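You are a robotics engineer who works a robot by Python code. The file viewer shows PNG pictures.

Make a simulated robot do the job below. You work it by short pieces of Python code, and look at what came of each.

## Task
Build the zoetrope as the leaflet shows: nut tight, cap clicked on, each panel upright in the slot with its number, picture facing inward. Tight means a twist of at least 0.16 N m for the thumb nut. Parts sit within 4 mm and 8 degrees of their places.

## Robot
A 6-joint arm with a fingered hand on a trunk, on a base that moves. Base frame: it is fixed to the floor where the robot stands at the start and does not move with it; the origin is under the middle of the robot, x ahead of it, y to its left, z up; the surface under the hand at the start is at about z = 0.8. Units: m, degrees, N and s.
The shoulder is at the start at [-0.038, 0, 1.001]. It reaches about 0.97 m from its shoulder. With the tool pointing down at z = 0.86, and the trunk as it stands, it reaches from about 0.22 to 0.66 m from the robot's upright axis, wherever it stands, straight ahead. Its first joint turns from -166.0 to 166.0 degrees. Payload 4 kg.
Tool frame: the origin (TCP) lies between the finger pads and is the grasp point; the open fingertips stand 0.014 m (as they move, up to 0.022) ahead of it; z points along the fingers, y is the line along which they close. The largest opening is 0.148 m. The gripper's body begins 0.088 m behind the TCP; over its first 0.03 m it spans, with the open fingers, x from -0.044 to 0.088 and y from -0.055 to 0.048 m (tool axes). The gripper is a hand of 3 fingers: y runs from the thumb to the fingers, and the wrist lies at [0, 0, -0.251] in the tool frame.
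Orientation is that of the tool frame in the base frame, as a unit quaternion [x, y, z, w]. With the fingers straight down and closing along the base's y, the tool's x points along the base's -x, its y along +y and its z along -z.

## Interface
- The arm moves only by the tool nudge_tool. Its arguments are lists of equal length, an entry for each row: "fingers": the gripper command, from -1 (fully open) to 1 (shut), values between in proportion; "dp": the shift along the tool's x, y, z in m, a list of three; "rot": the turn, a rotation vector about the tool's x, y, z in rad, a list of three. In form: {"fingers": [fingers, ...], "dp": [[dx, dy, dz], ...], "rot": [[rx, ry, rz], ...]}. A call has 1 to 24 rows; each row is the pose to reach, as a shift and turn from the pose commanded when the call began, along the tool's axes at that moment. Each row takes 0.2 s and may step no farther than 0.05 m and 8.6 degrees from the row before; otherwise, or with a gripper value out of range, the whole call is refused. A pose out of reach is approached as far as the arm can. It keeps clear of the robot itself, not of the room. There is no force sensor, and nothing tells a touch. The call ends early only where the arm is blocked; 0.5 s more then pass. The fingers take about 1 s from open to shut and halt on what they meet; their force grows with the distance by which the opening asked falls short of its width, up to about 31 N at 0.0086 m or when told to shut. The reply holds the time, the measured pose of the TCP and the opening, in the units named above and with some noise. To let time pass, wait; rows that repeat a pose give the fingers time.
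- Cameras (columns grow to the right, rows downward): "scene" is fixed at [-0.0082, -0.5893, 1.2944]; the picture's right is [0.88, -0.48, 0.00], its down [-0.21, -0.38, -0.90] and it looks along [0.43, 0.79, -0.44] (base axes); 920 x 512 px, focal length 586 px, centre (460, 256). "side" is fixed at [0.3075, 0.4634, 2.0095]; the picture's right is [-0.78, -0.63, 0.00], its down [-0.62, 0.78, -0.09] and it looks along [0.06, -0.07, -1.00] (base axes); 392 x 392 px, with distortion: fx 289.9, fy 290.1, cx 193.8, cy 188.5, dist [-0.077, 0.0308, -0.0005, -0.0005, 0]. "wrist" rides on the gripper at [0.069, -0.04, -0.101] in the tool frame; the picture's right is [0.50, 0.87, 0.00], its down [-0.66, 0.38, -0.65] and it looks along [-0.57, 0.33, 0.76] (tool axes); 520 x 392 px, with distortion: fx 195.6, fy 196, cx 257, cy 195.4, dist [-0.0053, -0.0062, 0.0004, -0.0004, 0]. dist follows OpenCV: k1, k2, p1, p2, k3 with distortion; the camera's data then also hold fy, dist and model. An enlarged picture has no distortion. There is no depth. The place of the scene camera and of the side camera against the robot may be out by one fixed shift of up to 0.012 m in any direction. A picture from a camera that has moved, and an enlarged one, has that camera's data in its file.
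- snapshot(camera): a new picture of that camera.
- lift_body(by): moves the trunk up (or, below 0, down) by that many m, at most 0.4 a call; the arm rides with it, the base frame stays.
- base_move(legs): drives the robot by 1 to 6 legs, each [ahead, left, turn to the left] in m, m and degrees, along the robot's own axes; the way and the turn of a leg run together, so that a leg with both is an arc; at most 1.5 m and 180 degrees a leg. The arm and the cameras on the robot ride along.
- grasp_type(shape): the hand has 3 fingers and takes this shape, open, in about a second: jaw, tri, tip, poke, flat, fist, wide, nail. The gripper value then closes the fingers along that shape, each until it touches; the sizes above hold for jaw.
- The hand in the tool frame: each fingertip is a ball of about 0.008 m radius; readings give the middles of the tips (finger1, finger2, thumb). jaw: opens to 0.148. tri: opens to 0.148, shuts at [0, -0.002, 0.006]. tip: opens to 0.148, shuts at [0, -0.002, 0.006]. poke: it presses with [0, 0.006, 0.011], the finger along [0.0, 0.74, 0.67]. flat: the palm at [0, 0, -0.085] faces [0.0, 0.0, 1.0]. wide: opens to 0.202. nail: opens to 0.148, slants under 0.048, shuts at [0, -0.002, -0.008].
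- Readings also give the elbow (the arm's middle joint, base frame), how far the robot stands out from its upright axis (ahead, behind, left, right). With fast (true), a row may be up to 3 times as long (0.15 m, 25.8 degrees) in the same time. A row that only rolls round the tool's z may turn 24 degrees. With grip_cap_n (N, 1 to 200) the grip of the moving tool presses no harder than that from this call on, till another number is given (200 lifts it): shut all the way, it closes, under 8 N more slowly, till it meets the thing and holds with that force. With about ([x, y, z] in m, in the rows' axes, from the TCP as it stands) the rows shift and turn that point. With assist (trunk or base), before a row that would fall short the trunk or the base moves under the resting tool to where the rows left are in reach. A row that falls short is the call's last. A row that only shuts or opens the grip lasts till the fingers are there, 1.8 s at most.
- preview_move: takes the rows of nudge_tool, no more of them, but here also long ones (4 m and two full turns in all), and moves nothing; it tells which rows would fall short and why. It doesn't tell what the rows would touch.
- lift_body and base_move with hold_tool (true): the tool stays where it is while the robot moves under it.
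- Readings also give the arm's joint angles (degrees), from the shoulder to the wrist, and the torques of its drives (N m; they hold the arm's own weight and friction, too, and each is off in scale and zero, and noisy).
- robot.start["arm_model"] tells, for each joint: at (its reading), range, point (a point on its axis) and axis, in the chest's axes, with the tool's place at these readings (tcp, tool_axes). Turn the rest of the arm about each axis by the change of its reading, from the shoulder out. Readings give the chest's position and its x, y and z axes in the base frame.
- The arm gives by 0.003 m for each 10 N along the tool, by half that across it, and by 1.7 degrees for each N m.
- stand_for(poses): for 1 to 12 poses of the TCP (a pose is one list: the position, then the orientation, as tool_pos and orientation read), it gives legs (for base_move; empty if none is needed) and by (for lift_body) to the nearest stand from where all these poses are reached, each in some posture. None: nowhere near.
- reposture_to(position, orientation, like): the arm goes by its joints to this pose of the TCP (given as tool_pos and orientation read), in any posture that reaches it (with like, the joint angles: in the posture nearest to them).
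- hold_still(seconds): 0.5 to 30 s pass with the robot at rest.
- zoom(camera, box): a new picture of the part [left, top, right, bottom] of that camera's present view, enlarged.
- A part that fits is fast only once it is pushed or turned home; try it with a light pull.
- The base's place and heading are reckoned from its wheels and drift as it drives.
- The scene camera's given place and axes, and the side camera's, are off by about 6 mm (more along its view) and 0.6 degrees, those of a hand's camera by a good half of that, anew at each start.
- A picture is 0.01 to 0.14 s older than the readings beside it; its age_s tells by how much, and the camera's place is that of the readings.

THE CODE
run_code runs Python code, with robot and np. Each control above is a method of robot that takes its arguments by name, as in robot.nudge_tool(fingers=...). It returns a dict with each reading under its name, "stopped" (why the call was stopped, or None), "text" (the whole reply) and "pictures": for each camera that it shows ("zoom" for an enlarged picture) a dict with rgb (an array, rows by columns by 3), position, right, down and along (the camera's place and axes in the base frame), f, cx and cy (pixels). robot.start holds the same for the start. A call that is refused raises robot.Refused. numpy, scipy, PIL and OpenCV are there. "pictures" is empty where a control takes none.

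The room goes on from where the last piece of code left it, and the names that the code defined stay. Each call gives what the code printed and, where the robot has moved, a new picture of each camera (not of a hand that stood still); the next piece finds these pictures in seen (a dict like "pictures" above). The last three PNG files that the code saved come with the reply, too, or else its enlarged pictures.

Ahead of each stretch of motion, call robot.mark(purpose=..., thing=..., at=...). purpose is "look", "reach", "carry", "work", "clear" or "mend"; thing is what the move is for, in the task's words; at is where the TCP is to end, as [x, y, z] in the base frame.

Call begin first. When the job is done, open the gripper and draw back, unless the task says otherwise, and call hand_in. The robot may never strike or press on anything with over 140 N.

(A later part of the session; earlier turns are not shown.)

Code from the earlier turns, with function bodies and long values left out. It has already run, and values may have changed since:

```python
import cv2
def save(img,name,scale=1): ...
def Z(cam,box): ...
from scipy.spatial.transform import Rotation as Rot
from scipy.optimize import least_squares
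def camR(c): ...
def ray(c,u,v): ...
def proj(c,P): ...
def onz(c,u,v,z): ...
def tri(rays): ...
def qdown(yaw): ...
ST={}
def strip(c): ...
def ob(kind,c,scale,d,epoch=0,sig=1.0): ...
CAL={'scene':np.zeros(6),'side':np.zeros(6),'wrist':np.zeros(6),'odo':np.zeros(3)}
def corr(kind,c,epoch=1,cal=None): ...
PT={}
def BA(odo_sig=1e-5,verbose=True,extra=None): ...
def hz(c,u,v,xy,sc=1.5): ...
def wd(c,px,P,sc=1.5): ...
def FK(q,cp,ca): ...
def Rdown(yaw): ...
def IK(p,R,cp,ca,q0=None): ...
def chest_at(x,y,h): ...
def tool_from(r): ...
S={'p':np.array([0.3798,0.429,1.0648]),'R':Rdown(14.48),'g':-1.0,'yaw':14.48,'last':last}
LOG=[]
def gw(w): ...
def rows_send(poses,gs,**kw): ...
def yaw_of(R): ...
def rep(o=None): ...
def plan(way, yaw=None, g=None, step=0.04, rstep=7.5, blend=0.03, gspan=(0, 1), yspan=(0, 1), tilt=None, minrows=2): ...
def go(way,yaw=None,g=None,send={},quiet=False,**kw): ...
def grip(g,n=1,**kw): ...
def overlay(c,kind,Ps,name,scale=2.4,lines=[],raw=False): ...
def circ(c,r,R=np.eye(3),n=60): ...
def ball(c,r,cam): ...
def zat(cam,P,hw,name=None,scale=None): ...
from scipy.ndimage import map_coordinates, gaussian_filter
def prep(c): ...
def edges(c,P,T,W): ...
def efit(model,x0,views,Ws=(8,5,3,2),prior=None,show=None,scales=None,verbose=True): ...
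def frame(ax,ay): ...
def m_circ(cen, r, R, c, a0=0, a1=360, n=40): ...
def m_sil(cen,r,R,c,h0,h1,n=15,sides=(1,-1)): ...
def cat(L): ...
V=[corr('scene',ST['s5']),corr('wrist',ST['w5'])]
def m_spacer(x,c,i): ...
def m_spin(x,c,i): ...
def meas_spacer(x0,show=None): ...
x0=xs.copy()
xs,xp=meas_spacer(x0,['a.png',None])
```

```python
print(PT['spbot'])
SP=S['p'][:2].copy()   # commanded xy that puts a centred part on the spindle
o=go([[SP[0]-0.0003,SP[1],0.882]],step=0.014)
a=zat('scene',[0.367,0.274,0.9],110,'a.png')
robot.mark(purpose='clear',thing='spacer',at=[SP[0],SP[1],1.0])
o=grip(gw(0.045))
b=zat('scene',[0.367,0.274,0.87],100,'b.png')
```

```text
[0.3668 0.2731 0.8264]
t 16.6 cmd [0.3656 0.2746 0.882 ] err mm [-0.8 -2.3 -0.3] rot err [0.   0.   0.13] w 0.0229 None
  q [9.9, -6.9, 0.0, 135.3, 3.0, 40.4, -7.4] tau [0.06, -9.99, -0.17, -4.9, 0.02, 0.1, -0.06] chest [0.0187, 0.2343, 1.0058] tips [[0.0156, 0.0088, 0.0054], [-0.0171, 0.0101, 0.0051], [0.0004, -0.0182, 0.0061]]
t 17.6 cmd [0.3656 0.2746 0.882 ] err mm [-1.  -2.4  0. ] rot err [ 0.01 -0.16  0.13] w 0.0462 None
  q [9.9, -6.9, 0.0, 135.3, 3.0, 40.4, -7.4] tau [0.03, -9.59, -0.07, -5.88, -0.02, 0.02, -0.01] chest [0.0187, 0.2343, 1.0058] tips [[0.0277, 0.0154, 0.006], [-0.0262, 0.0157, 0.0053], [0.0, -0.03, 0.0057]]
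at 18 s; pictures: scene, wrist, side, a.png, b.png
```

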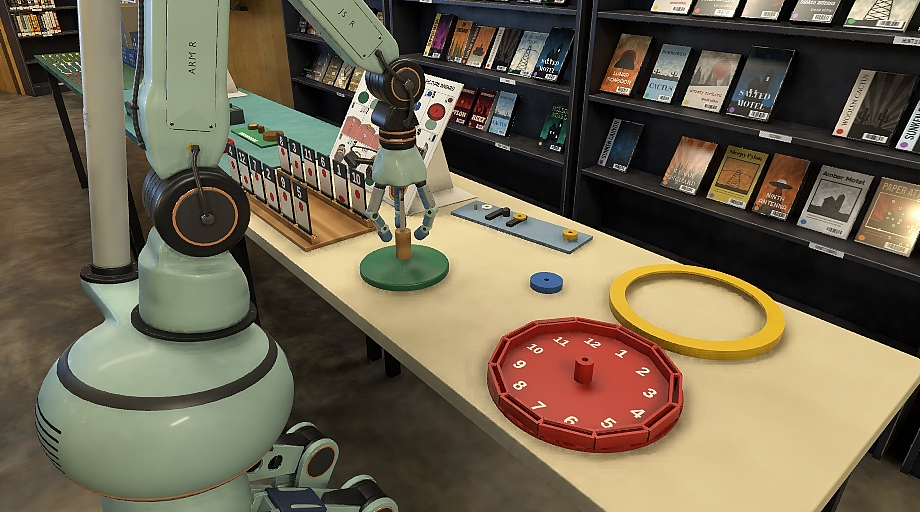

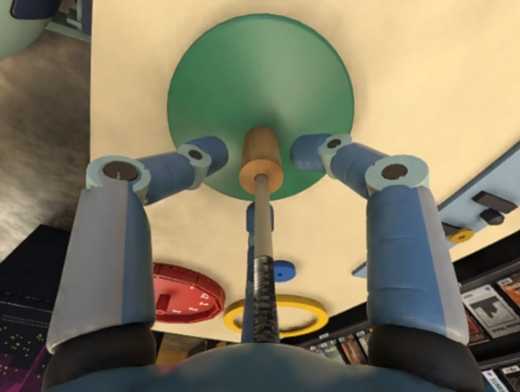

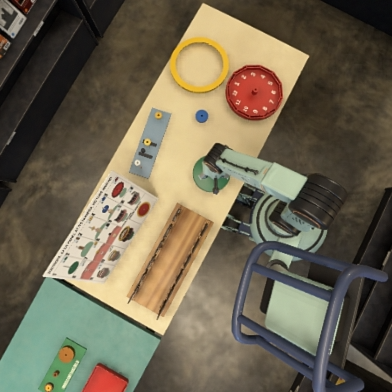

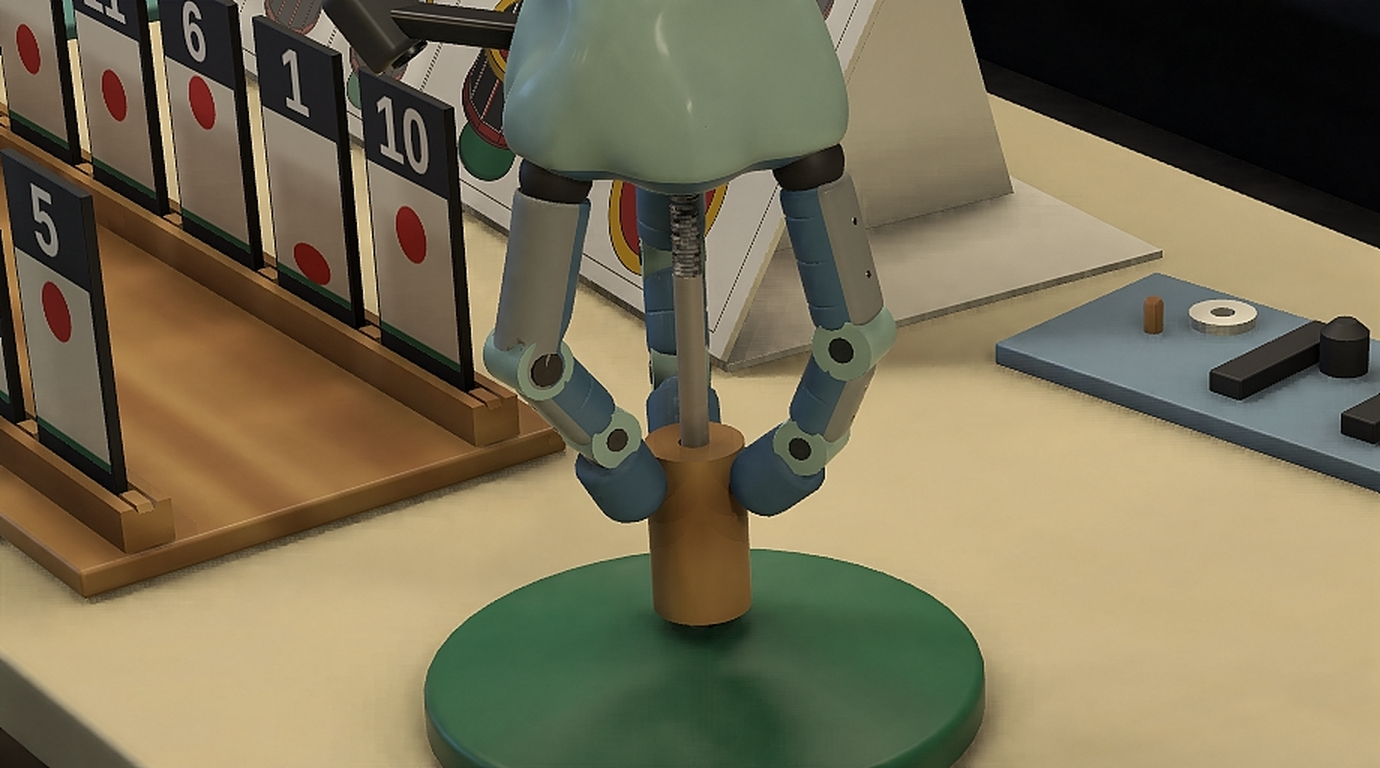

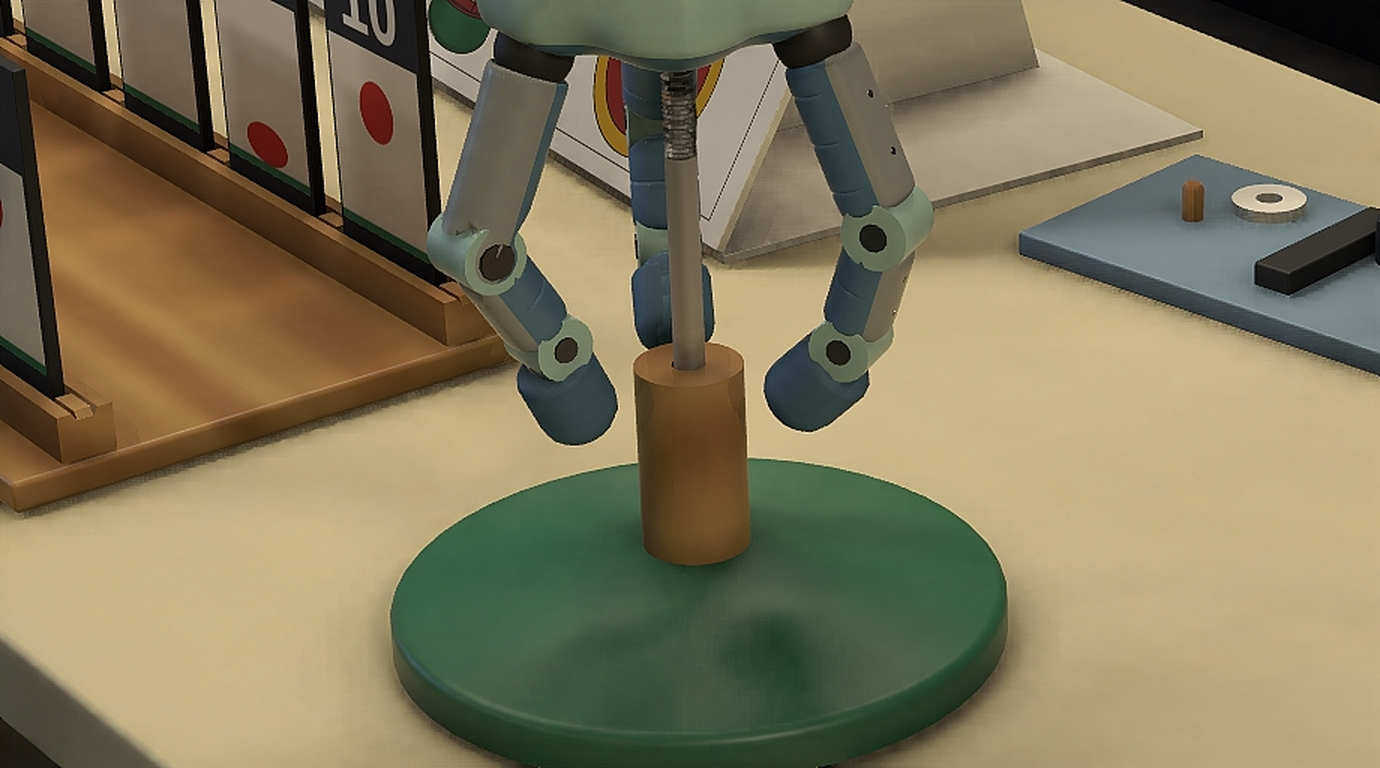

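```python
ob('wrist',zat('wrist',[0.367,0.274,0.88],95),1,{},epoch=1)
r=robot.grasp_type(shape='nail'); S['g']=-1.0; S['last']=r; rep(r)
bw=PT['bw']; print(bw)
robot.mark(purpose='reach',thing='brass washer',at=[bw[0],bw[1],0.815])
o=go([[SP[0],SP[1],1.03],[0.56,0.32,0.99],[bw[0],bw[1]+0.0012,0.90],[bw[0],bw[1]+0.0012,0.845]],yaw=-99.5,g=gw(0.040),blend=[0.035,0.08,0.03],gspan=(0.35,0.9),yspan=(0.25,0.85))
ST['w6']=zat('wrist',bw+[0,0,0.015],80,'a.png'); ST['s6']=zat('scene',bw+[0,0,0.03],77,'b.png')
```

```text
t 18.5 cmd [0.3656 0.2746 0.882 ] err mm [-1.  -2.4  0. ] rot err [ 0.01 -0.16  0.13] w 0.1386 None
  q [9.9, -6.9, 0.0, 135.3, 3.0, 40.4, -7.4] tau [0.18, -9.56, 0.0, -5.43, 0.0, 0.0, -0.04] chest [0.0187, 0.2343, 1.0058] tips [[0.0699, 0.0414, 0.0055], [-0.0698, 0.0409, 0.0061], [0.0002, -0.0805, 0.007]]
[0.6623 0.3392 0.8186]
t 22.1 cmd [0.6623 0.3404 0.845 ] err mm [-1.1 -0.5  0. ] rot err [-0.25 -0.06  0.42] w 0.0442 None
  q [5.6, 35.8, 0.0, 71.5, 1.1, 61.6, 17.6] tau [0.2, -22.7, -0.34, -6.52, 0.0, -0.07, -0.06] chest [0.0186, 0.2343, 1.0058] tips [[0.0227, 0.0131, -0.0078], [-0.0228, 0.0131, -0.0078], [-0.0002, -0.0325, -0.0045]]
at 22 s; pictures: scene, wrist, side, a.png, b.png
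```

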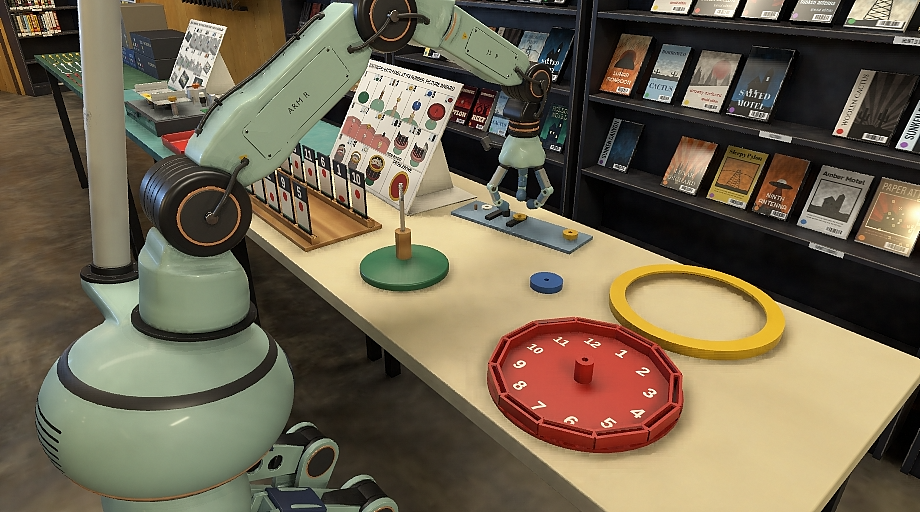

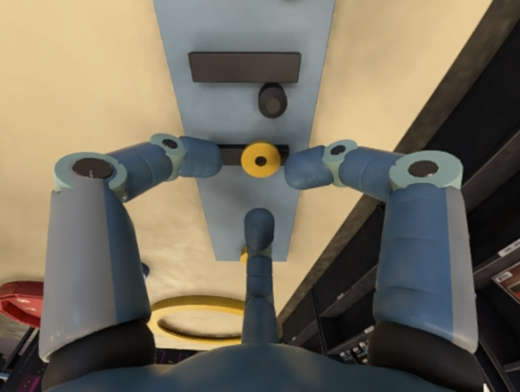

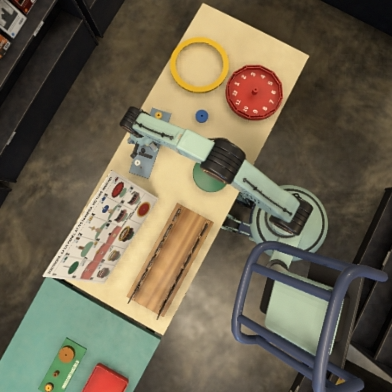

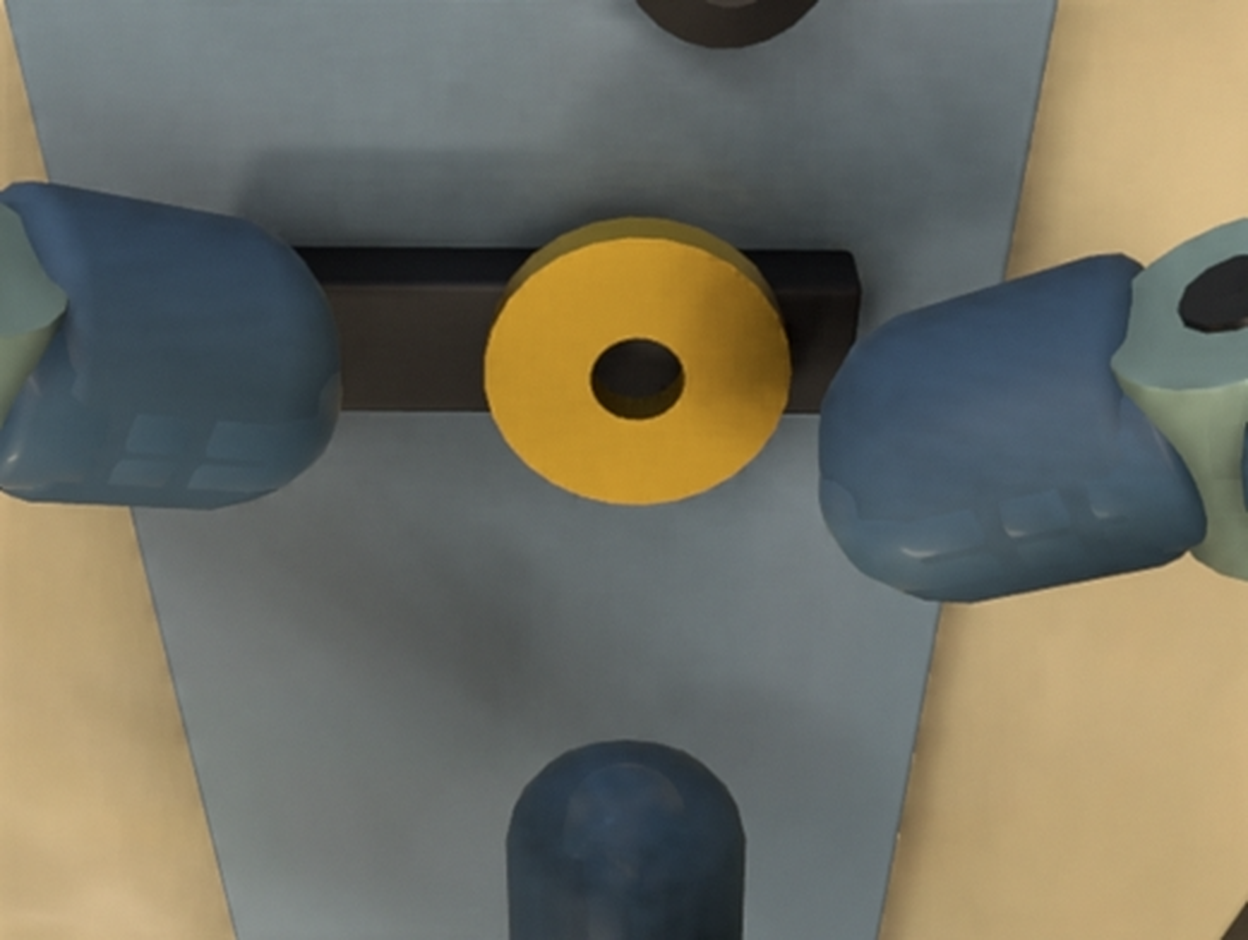

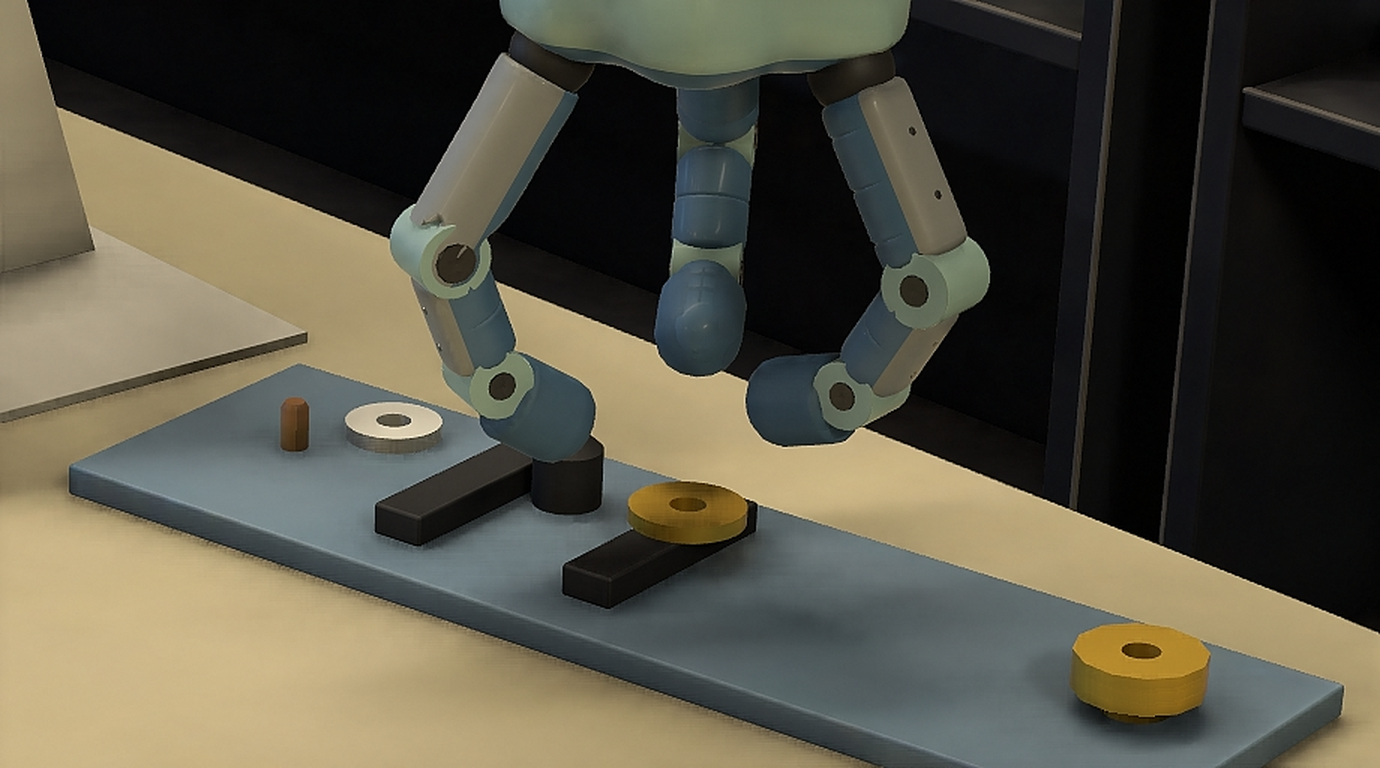

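```python
ob('wrist',ST['w6'],2.4,{'bw':(637,378)},epoch=1); ob('scene',ST['s6'],1.5,{'bw':(687,504)},epoch=1)
BA(odo_sig=0.015,verbose=False); print(CAL,PT['bw'],PT['tc1'],PT['sptop'])
o=S['last']; p,R=S['p']+[-0.0005,-0.001,0],S['R']
T=[p+R@t for t in np.array(o['fingertips'])]
overlay(ST['s6'],'scene',T,'a.png',1.5,lines=[ball(t,0.008,ST['s6']) for t in T]+[circ(PT['bw'],0.014),circ(PT['bw']-[0,0,0.004],0.014)])
overlay(ST['w6'],'wrist',T,'b.png',2.4,lines=[ball(t,0.008,ST['w6']) for t in T]+[circ(PT['bw'],0.014),circ(PT['bw']-[0,0,0.004],0.014)])
z=zat('scene',T[1],77); im=z['rgb'][156:356,310:660]; save(im,'c.png',4)
```

```text
{'scene': array([ 0.0041, -0.0001,  0.0086,  0.0171, -0.008 , -0.0016]), 'side': array([ 0.0028,  0.0011,  0.0125, -0.0053, -0.0013, -0.0009]), 'wrist': array([-0.0009,  0.002 ,  0.0093, -0.0022,  0.0037, -0.0007]), 'odo': array([-0.0008, -0.0034, -0.0089])} [0.6627 0.3389 0.8185] [0.7491 0.2064 0.806 ] [0.3669 0.2729 0.963 ]
at 22 s; pictures: a.png, b.png, c.png
```

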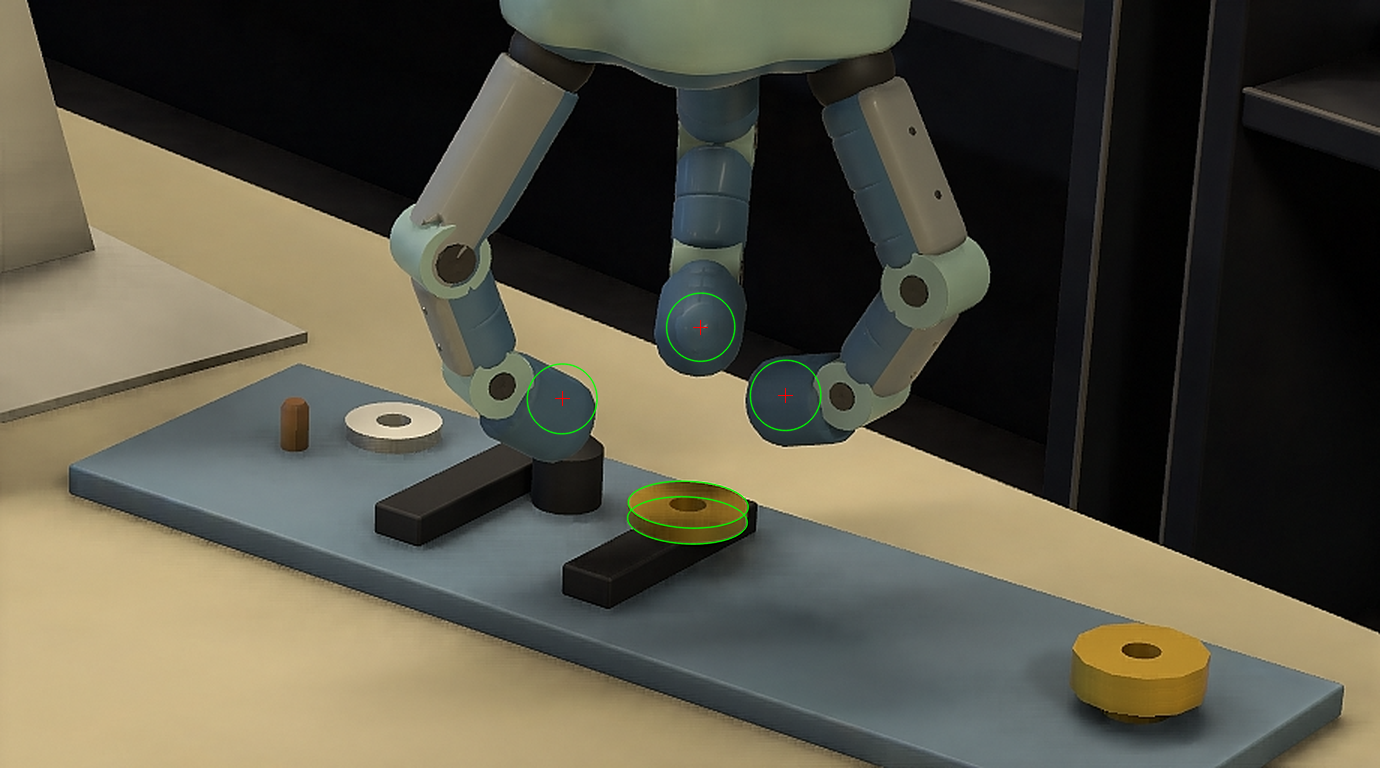

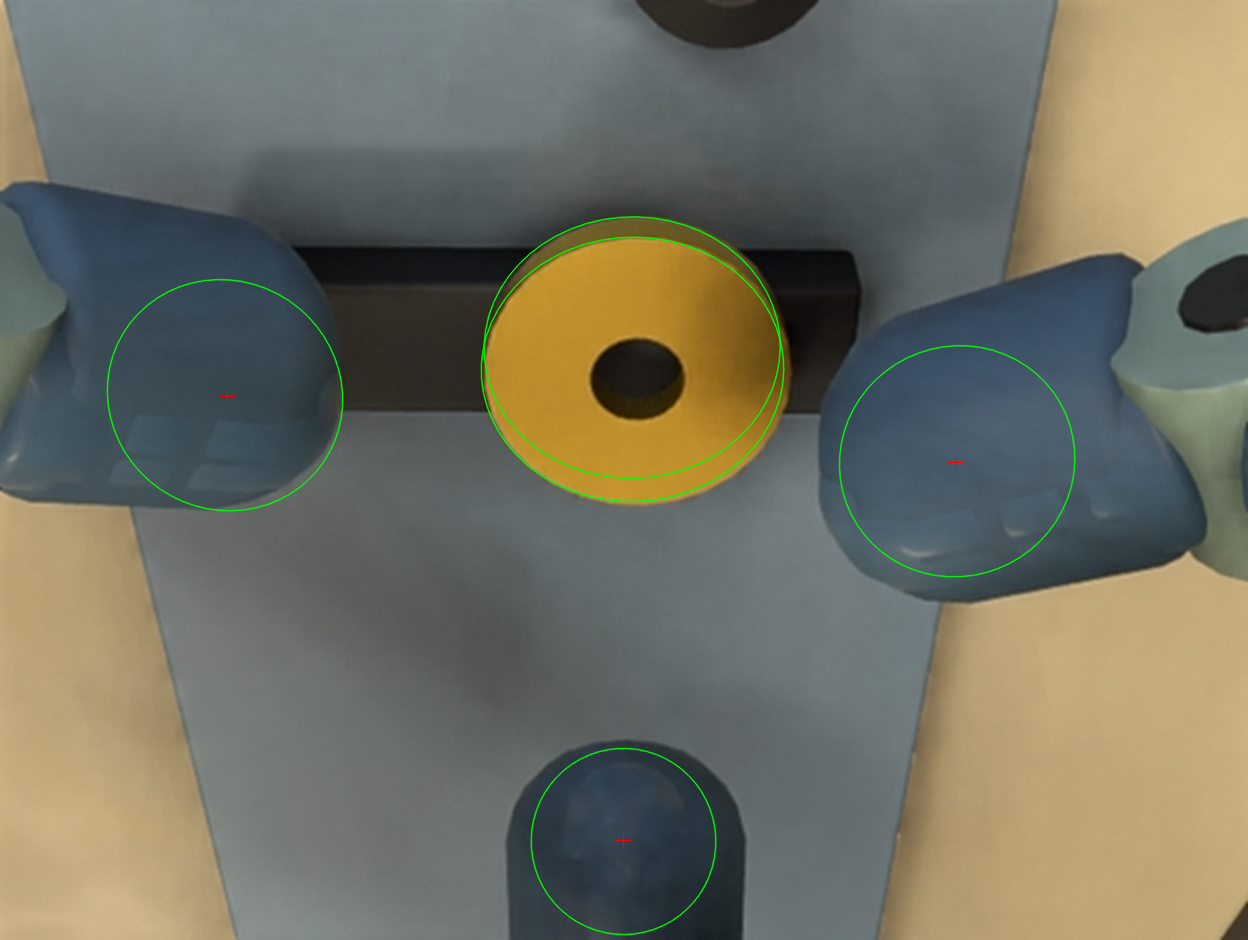

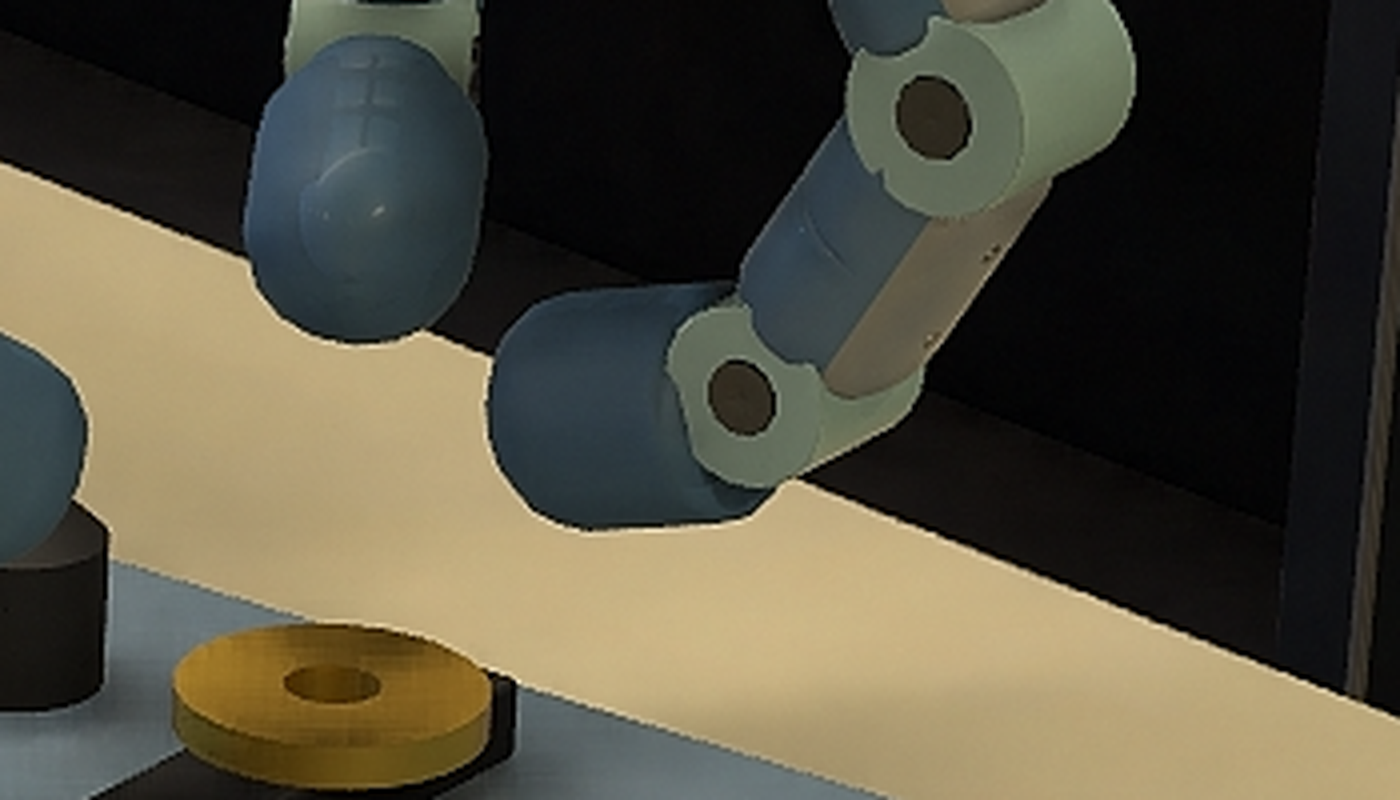

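```python
V=[corr('scene',ST['s5']),corr('wrist',ST['w5'])]
x5=efit(m_spacer,np.r_[PT['spacer5'],0,0,0.014,0.0043,0.05],V); print(x5)
cw=V[1]; TC=camR(cw)@(x5[:3]-[0,0,0.0003]-cw['position'])
RCT=Rot.from_matrix([camR(corr('wrist',ST[k]))@Rot.from_rotvec([0,-0.002,0]).as_matrix()@Rdown(y) for k,y in [('w3',-80.15),('w4',-80.15),('w5',-80.15),('w6',-99.5)]]).mean().as_matrix()
print('camera in tool',-RCT.T@TC)
def toolpose(cw): 
    Rc=camR(cw); return cw['position']+Rc.T@TC, Rc.T@RCT
def m_washer(ro,ri,h,srange=(-80,80)):
    def m(x,c,i):
        R=frame(x[3],x[4]); cen=x[:3]
        return cat([m_circ(cen,ro,R,c,n=48),m_circ(cen,ri,R,c,n=20),m_circ(cen-R[:,2]*h,ro,R,c,*srange,20)])
    return m
V=[corr('scene',ST['s6']),corr('wrist',ST['w6'])]
xb=efit(m_washer(0.014,0.0043,0.004),np.r_[PT['bw'],0,0],V,prior=np.array([1,1,1,1e-3,1e-3]))
pt,Rt=toolpose(V[1]); print(xb,pt,S['p'],'shift',(xb[:3]-pt)*1000)
for k,cmd in [('w3',[0.675,0.279,0.9055]),('w4',[0.6949,0.2551,0.856]),('w5',[0.3668,0.2724,1.021]),('w6',S['p'])]:
    print(k,((toolpose(corr('wrist',ST[k]))[0]-cmd)*1000).round(1))
```

```text
fit: n [89, 107] med 0.21 inl 0.98
[ 0.3678  0.2703  1.0219 -0.0011 -0.006   0.0141  0.0043  0.0501]
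camera in tool [ 0.0626 -0.0377 -0.0956]
fit: n [83, 86] med 0.44 inl 0.83
[ 0.663   0.3389  0.8184 -0.0094 -0.0003] [0.6624 0.3389 0.846 ] [0.6623 0.3404 0.845 ] shift [  0.6482  -0.0575 -27.5694]
w3 [ 2.  -1.   0.4]
w4 [ 0.7 -3.4  0.1]
w5 [ 1.  -2.1  0.6]
w6 [ 0.1 -1.5  1. ]
at 22 s; pictures: none, as the robot has not moved
```

```python
tx=S['p'][:2]+[0.0006,0]
o=go([[tx[0],tx[1],0.826],[tx[0],tx[1],0.8165]],g=gw(0.038),step=0.008,gspan=(0,0.4))
a=zat('wrist',xb[:3],70,'a.png'); b=zat('scene',xb[:3],77); save(b['rgb'][130:360,260:660],'b.png',3.4)
print(toolpose(corr('wrist',a))[0])
```

```text
t 23.5 cmd [0.6629 0.3404 0.8165] err mm [1.3 0.1 0.9] rot err [-0.25 -0.06  0.42] w 0.0389 None
  q [5.6, 38.1, 0.0, 72.1, 1.1, 58.6, 17.5] tau [0.57, -22.99, -0.29, -7.03, -0.01, -0.08, -0.07] chest [0.0187, 0.2343, 1.0058] tips [[0.0252, 0.0131, -0.0079], [-0.0238, 0.014, -0.0081], [0.0002, -0.0277, -0.0086]]
[0.664  0.3393 0.8178]
at 23 s; pictures: scene, wrist, side, a.png, b.png
```

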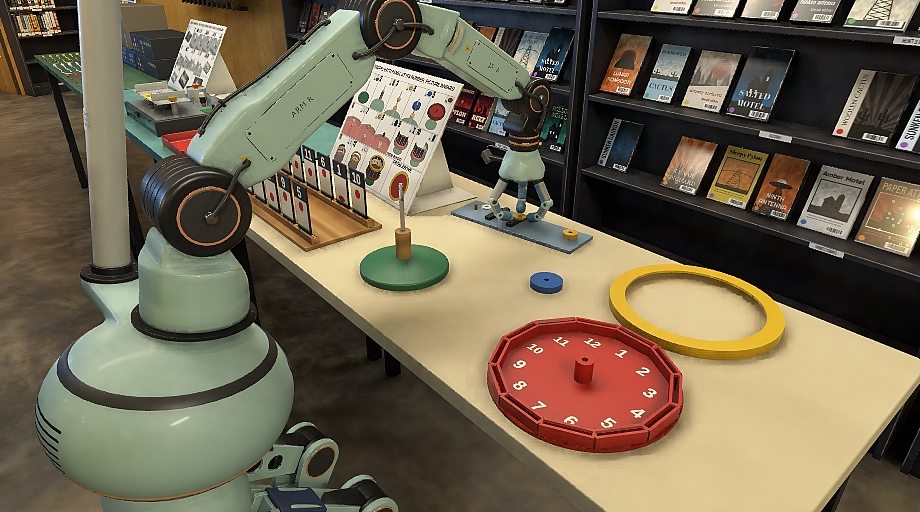

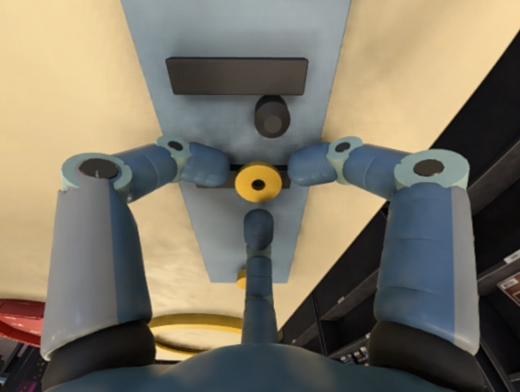

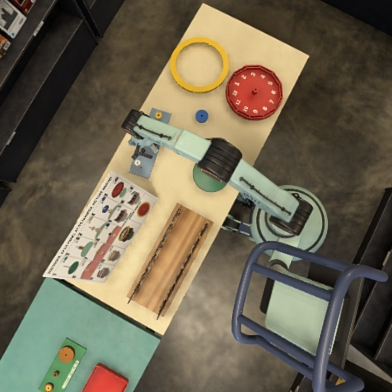

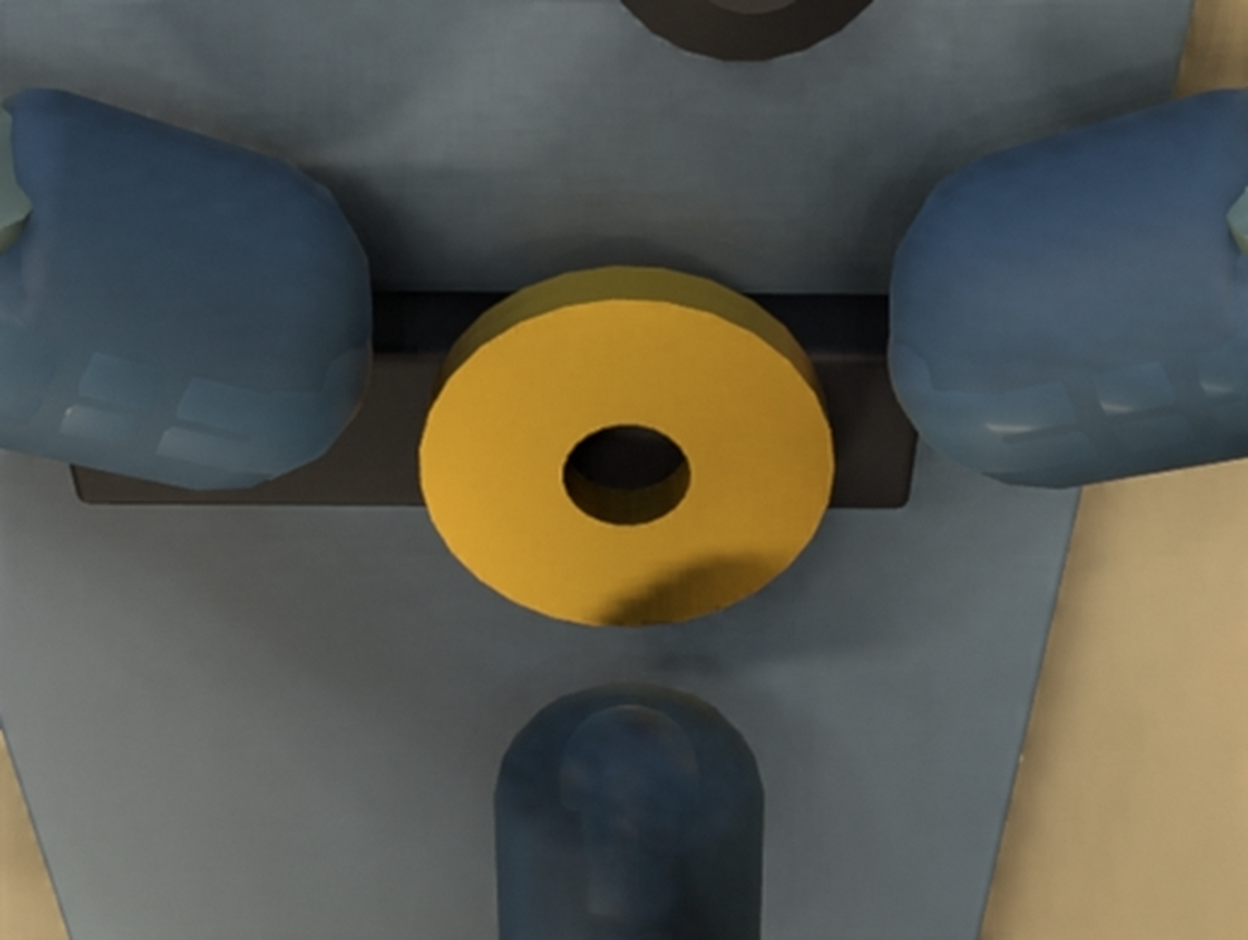

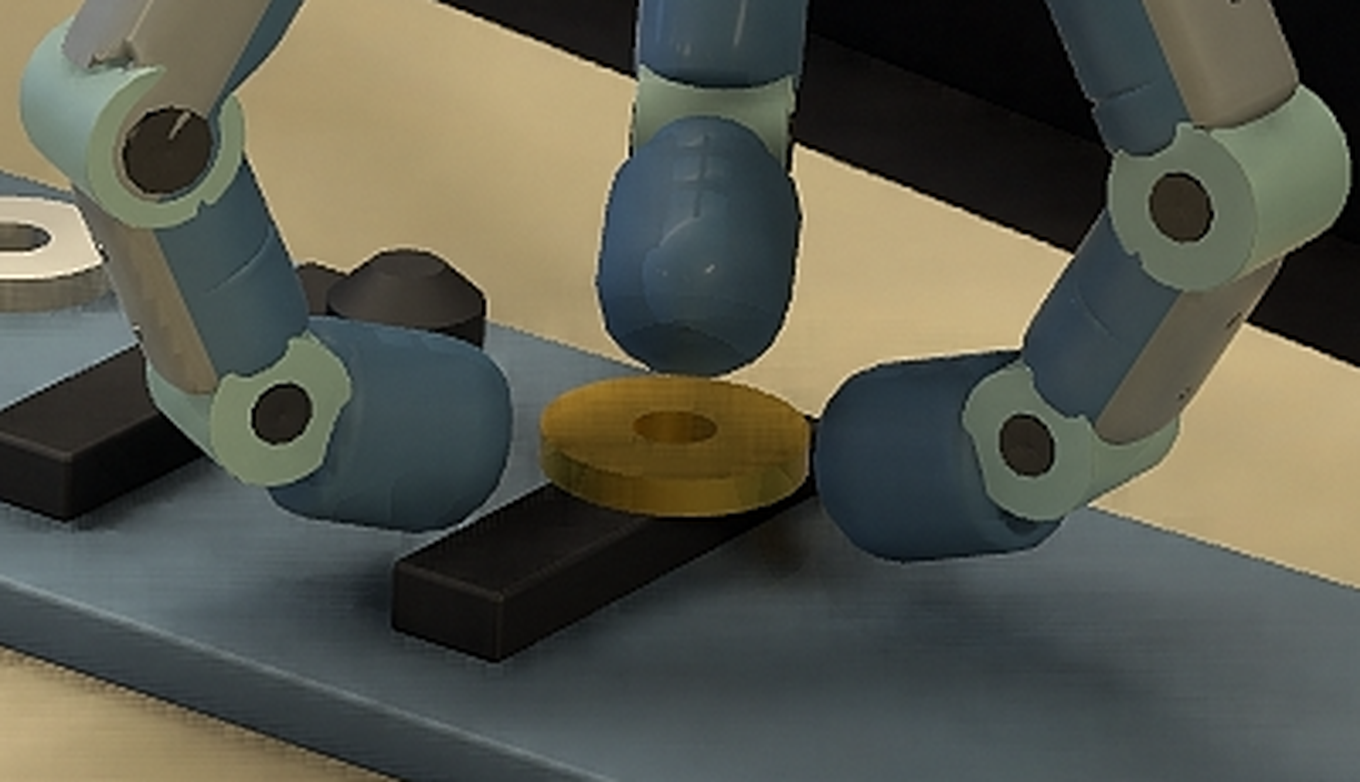

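```python
o=go([[tx[0],tx[1],0.8135]],g=gw(0.033),step=0.002,gspan=(0,0.4))
a=zat('wrist',xb[:3],70,'a.png'); b=zat('scene',xb[:3],77); save(b['rgb'][130:360,260:660],'b.png',3.4)
V=[corr('scene',b),corr('wrist',a)]
x=efit(m_washer(0.014,0.0043,0.004),xb,V[1:],prior=np.array([1,1,1,1e-3,1e-3])); pt,Rt=toolpose(V[1]); print('washer in tool',Rt.T@(x[:3]-pt)*1000,pt)
```

```text
t 24.6 cmd [0.6629 0.3404 0.8135] err mm [0.8 0.7 0.4] rot err [-0.25 -0.06  0.42] w 0.0307 None
  q [5.6, 38.2, 0.0, 72.5, 1.1, 58.1, 17.6] tau [0.06, -22.56, -0.28, -6.39, 0.0, -0.03, 0.02] chest [0.0187, 0.2343, 1.0058] tips [[0.017, 0.0099, -0.0093], [-0.0173, 0.0103, -0.0102], [0.0002, -0.0218, -0.0102]]
fit: n [26] med 0.34 inl 0.81
washer in tool [-0.4387 -0.0698 -4.6195] [0.6627 0.3394 0.8139]
at 25 s; pictures: scene, wrist, side, a.png, b.png
```

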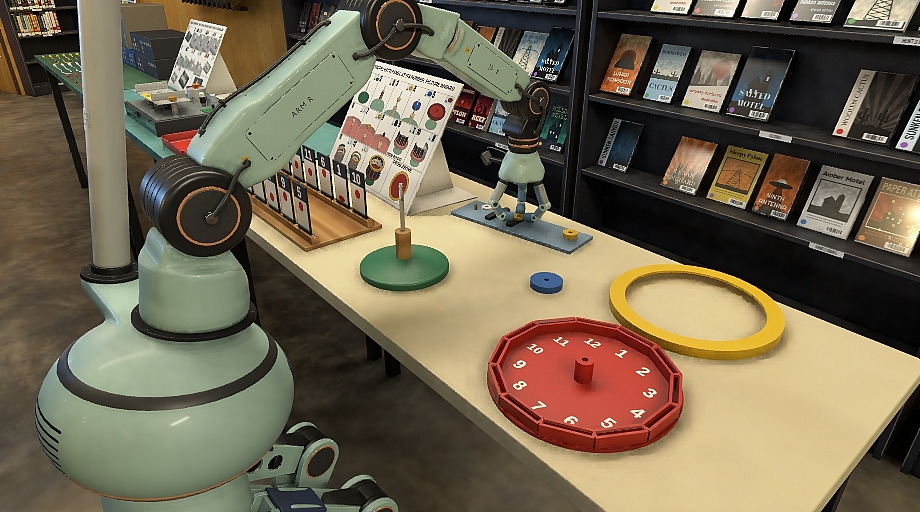

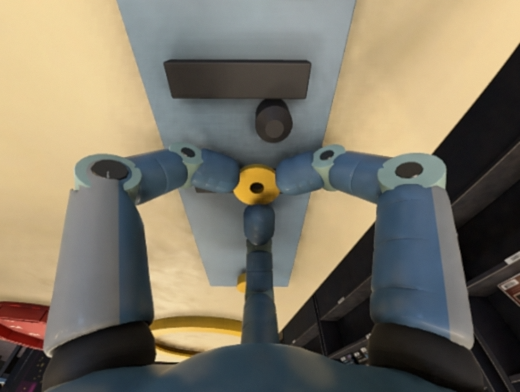

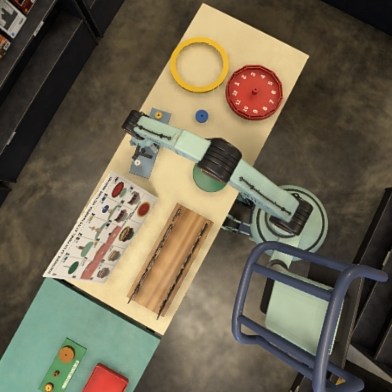

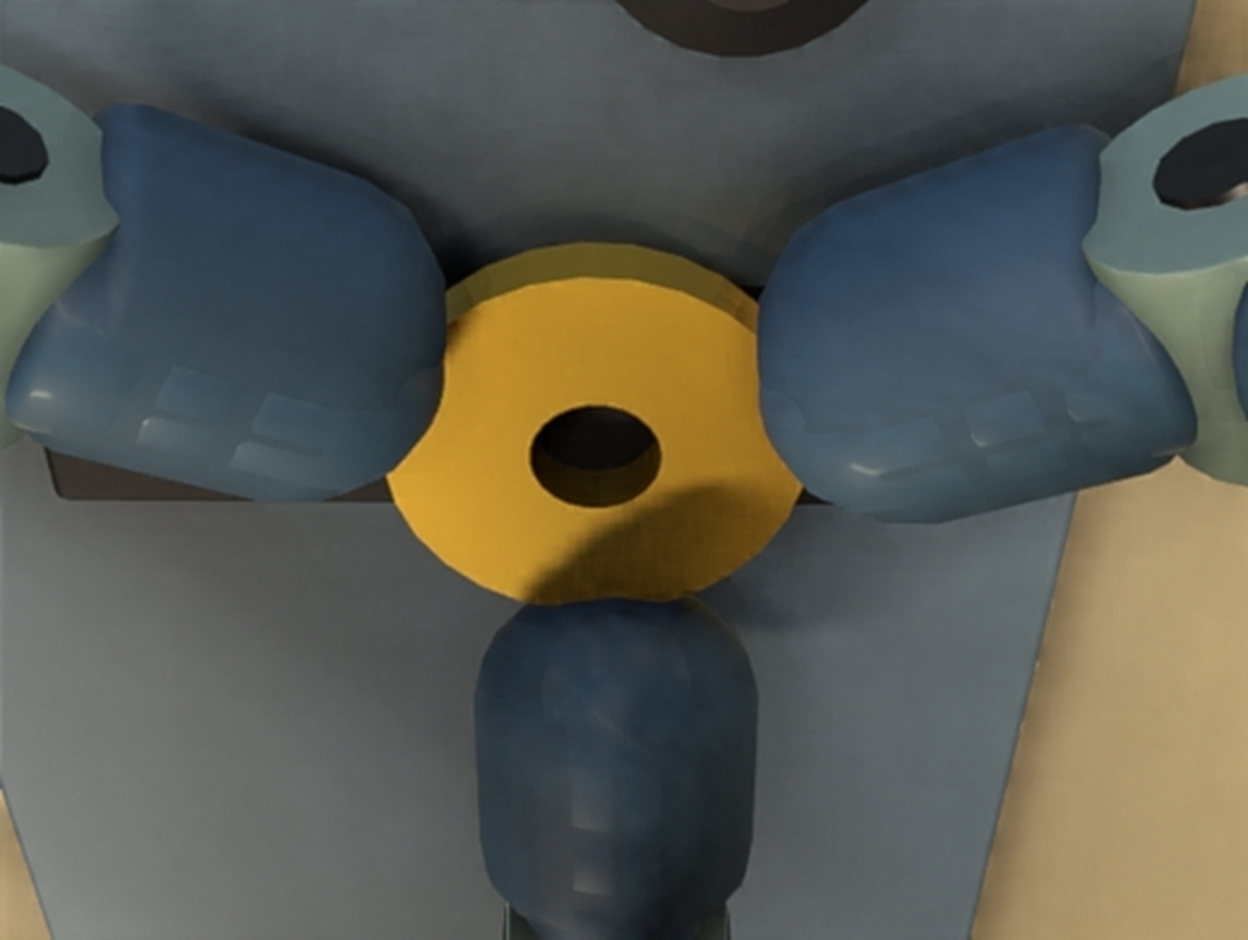

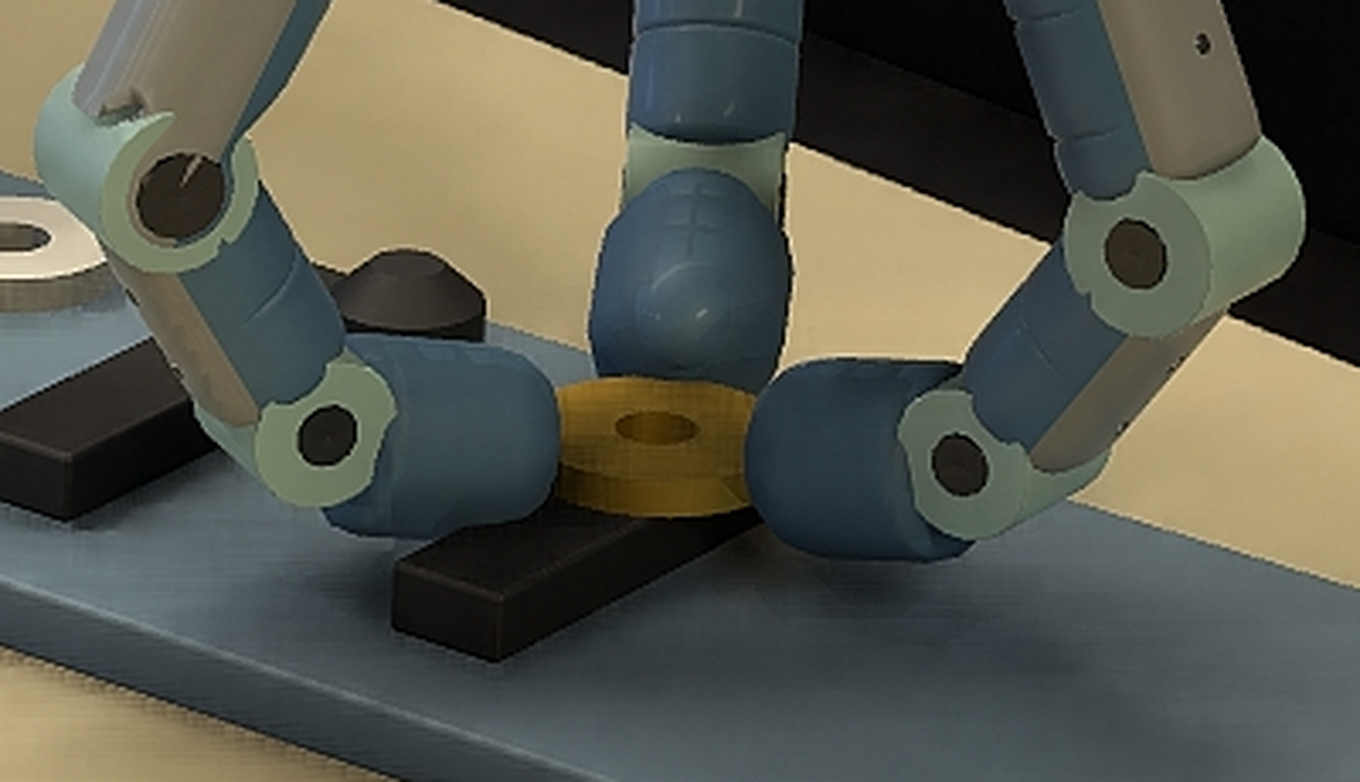

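```python
o=rows_send([(S['p']+[0,0,-0.0015],S['R'])]*2,[S['g'],1.0],grip_cap_n=5); rep(o)
a=zat('wrist',xb[:3],70); b=zat('scene',xb[:3],77); save(b['rgb'][130:360,260:660],'a.png',3.4)
robot.mark(purpose='carry',thing='brass washer',at=[SP[0],SP[1],0.885])
o=go([S['p']+[0,0,0.02]],step=0.007)
a=zat('wrist',S['p'],70,'b.png'); b=zat('scene',S['p'],77); save(b['rgb'][130:360,260:660],'c.png',3.4)
```

```text
t 25.8 cmd [0.6629 0.3404 0.812 ] err mm [0.3 0.7 3.5] rot err [-0.17 -0.15  0.42] w 0.0243 None
  q [5.6, 38.2, 0.0, 72.3, 1.1, 58.1, 17.5] tau [0.93, -18.86, 0.11, -4.49, -0.26, 0.3, -0.01] chest [0.0183, 0.2343, 1.0058] tips [[0.0166, 0.0091, -0.0093], [-0.0163, 0.01, -0.0082], [-0.0003, -0.0197, -0.0094]]
t 26.9 cmd [0.6629 0.3404 0.832 ] err mm [-1.8  0.2  0.3] rot err [-0.25 -0.06  0.42] w 0.0233 None
  q [5.6, 36.7, 0.0, 72.2, 1.1, 59.9, 17.5] tau [0.35, -22.35, 0.19, -6.63, 0.02, -0.01, -0.06] chest [0.0187, 0.2342, 1.0058] tips [[0.0156, 0.009, -0.0081], [-0.0157, 0.0094, -0.0086], [-0.0003, -0.0197, -0.0094]]
at 27 s; pictures: scene, wrist, side, a.png, b.png, c.png
```

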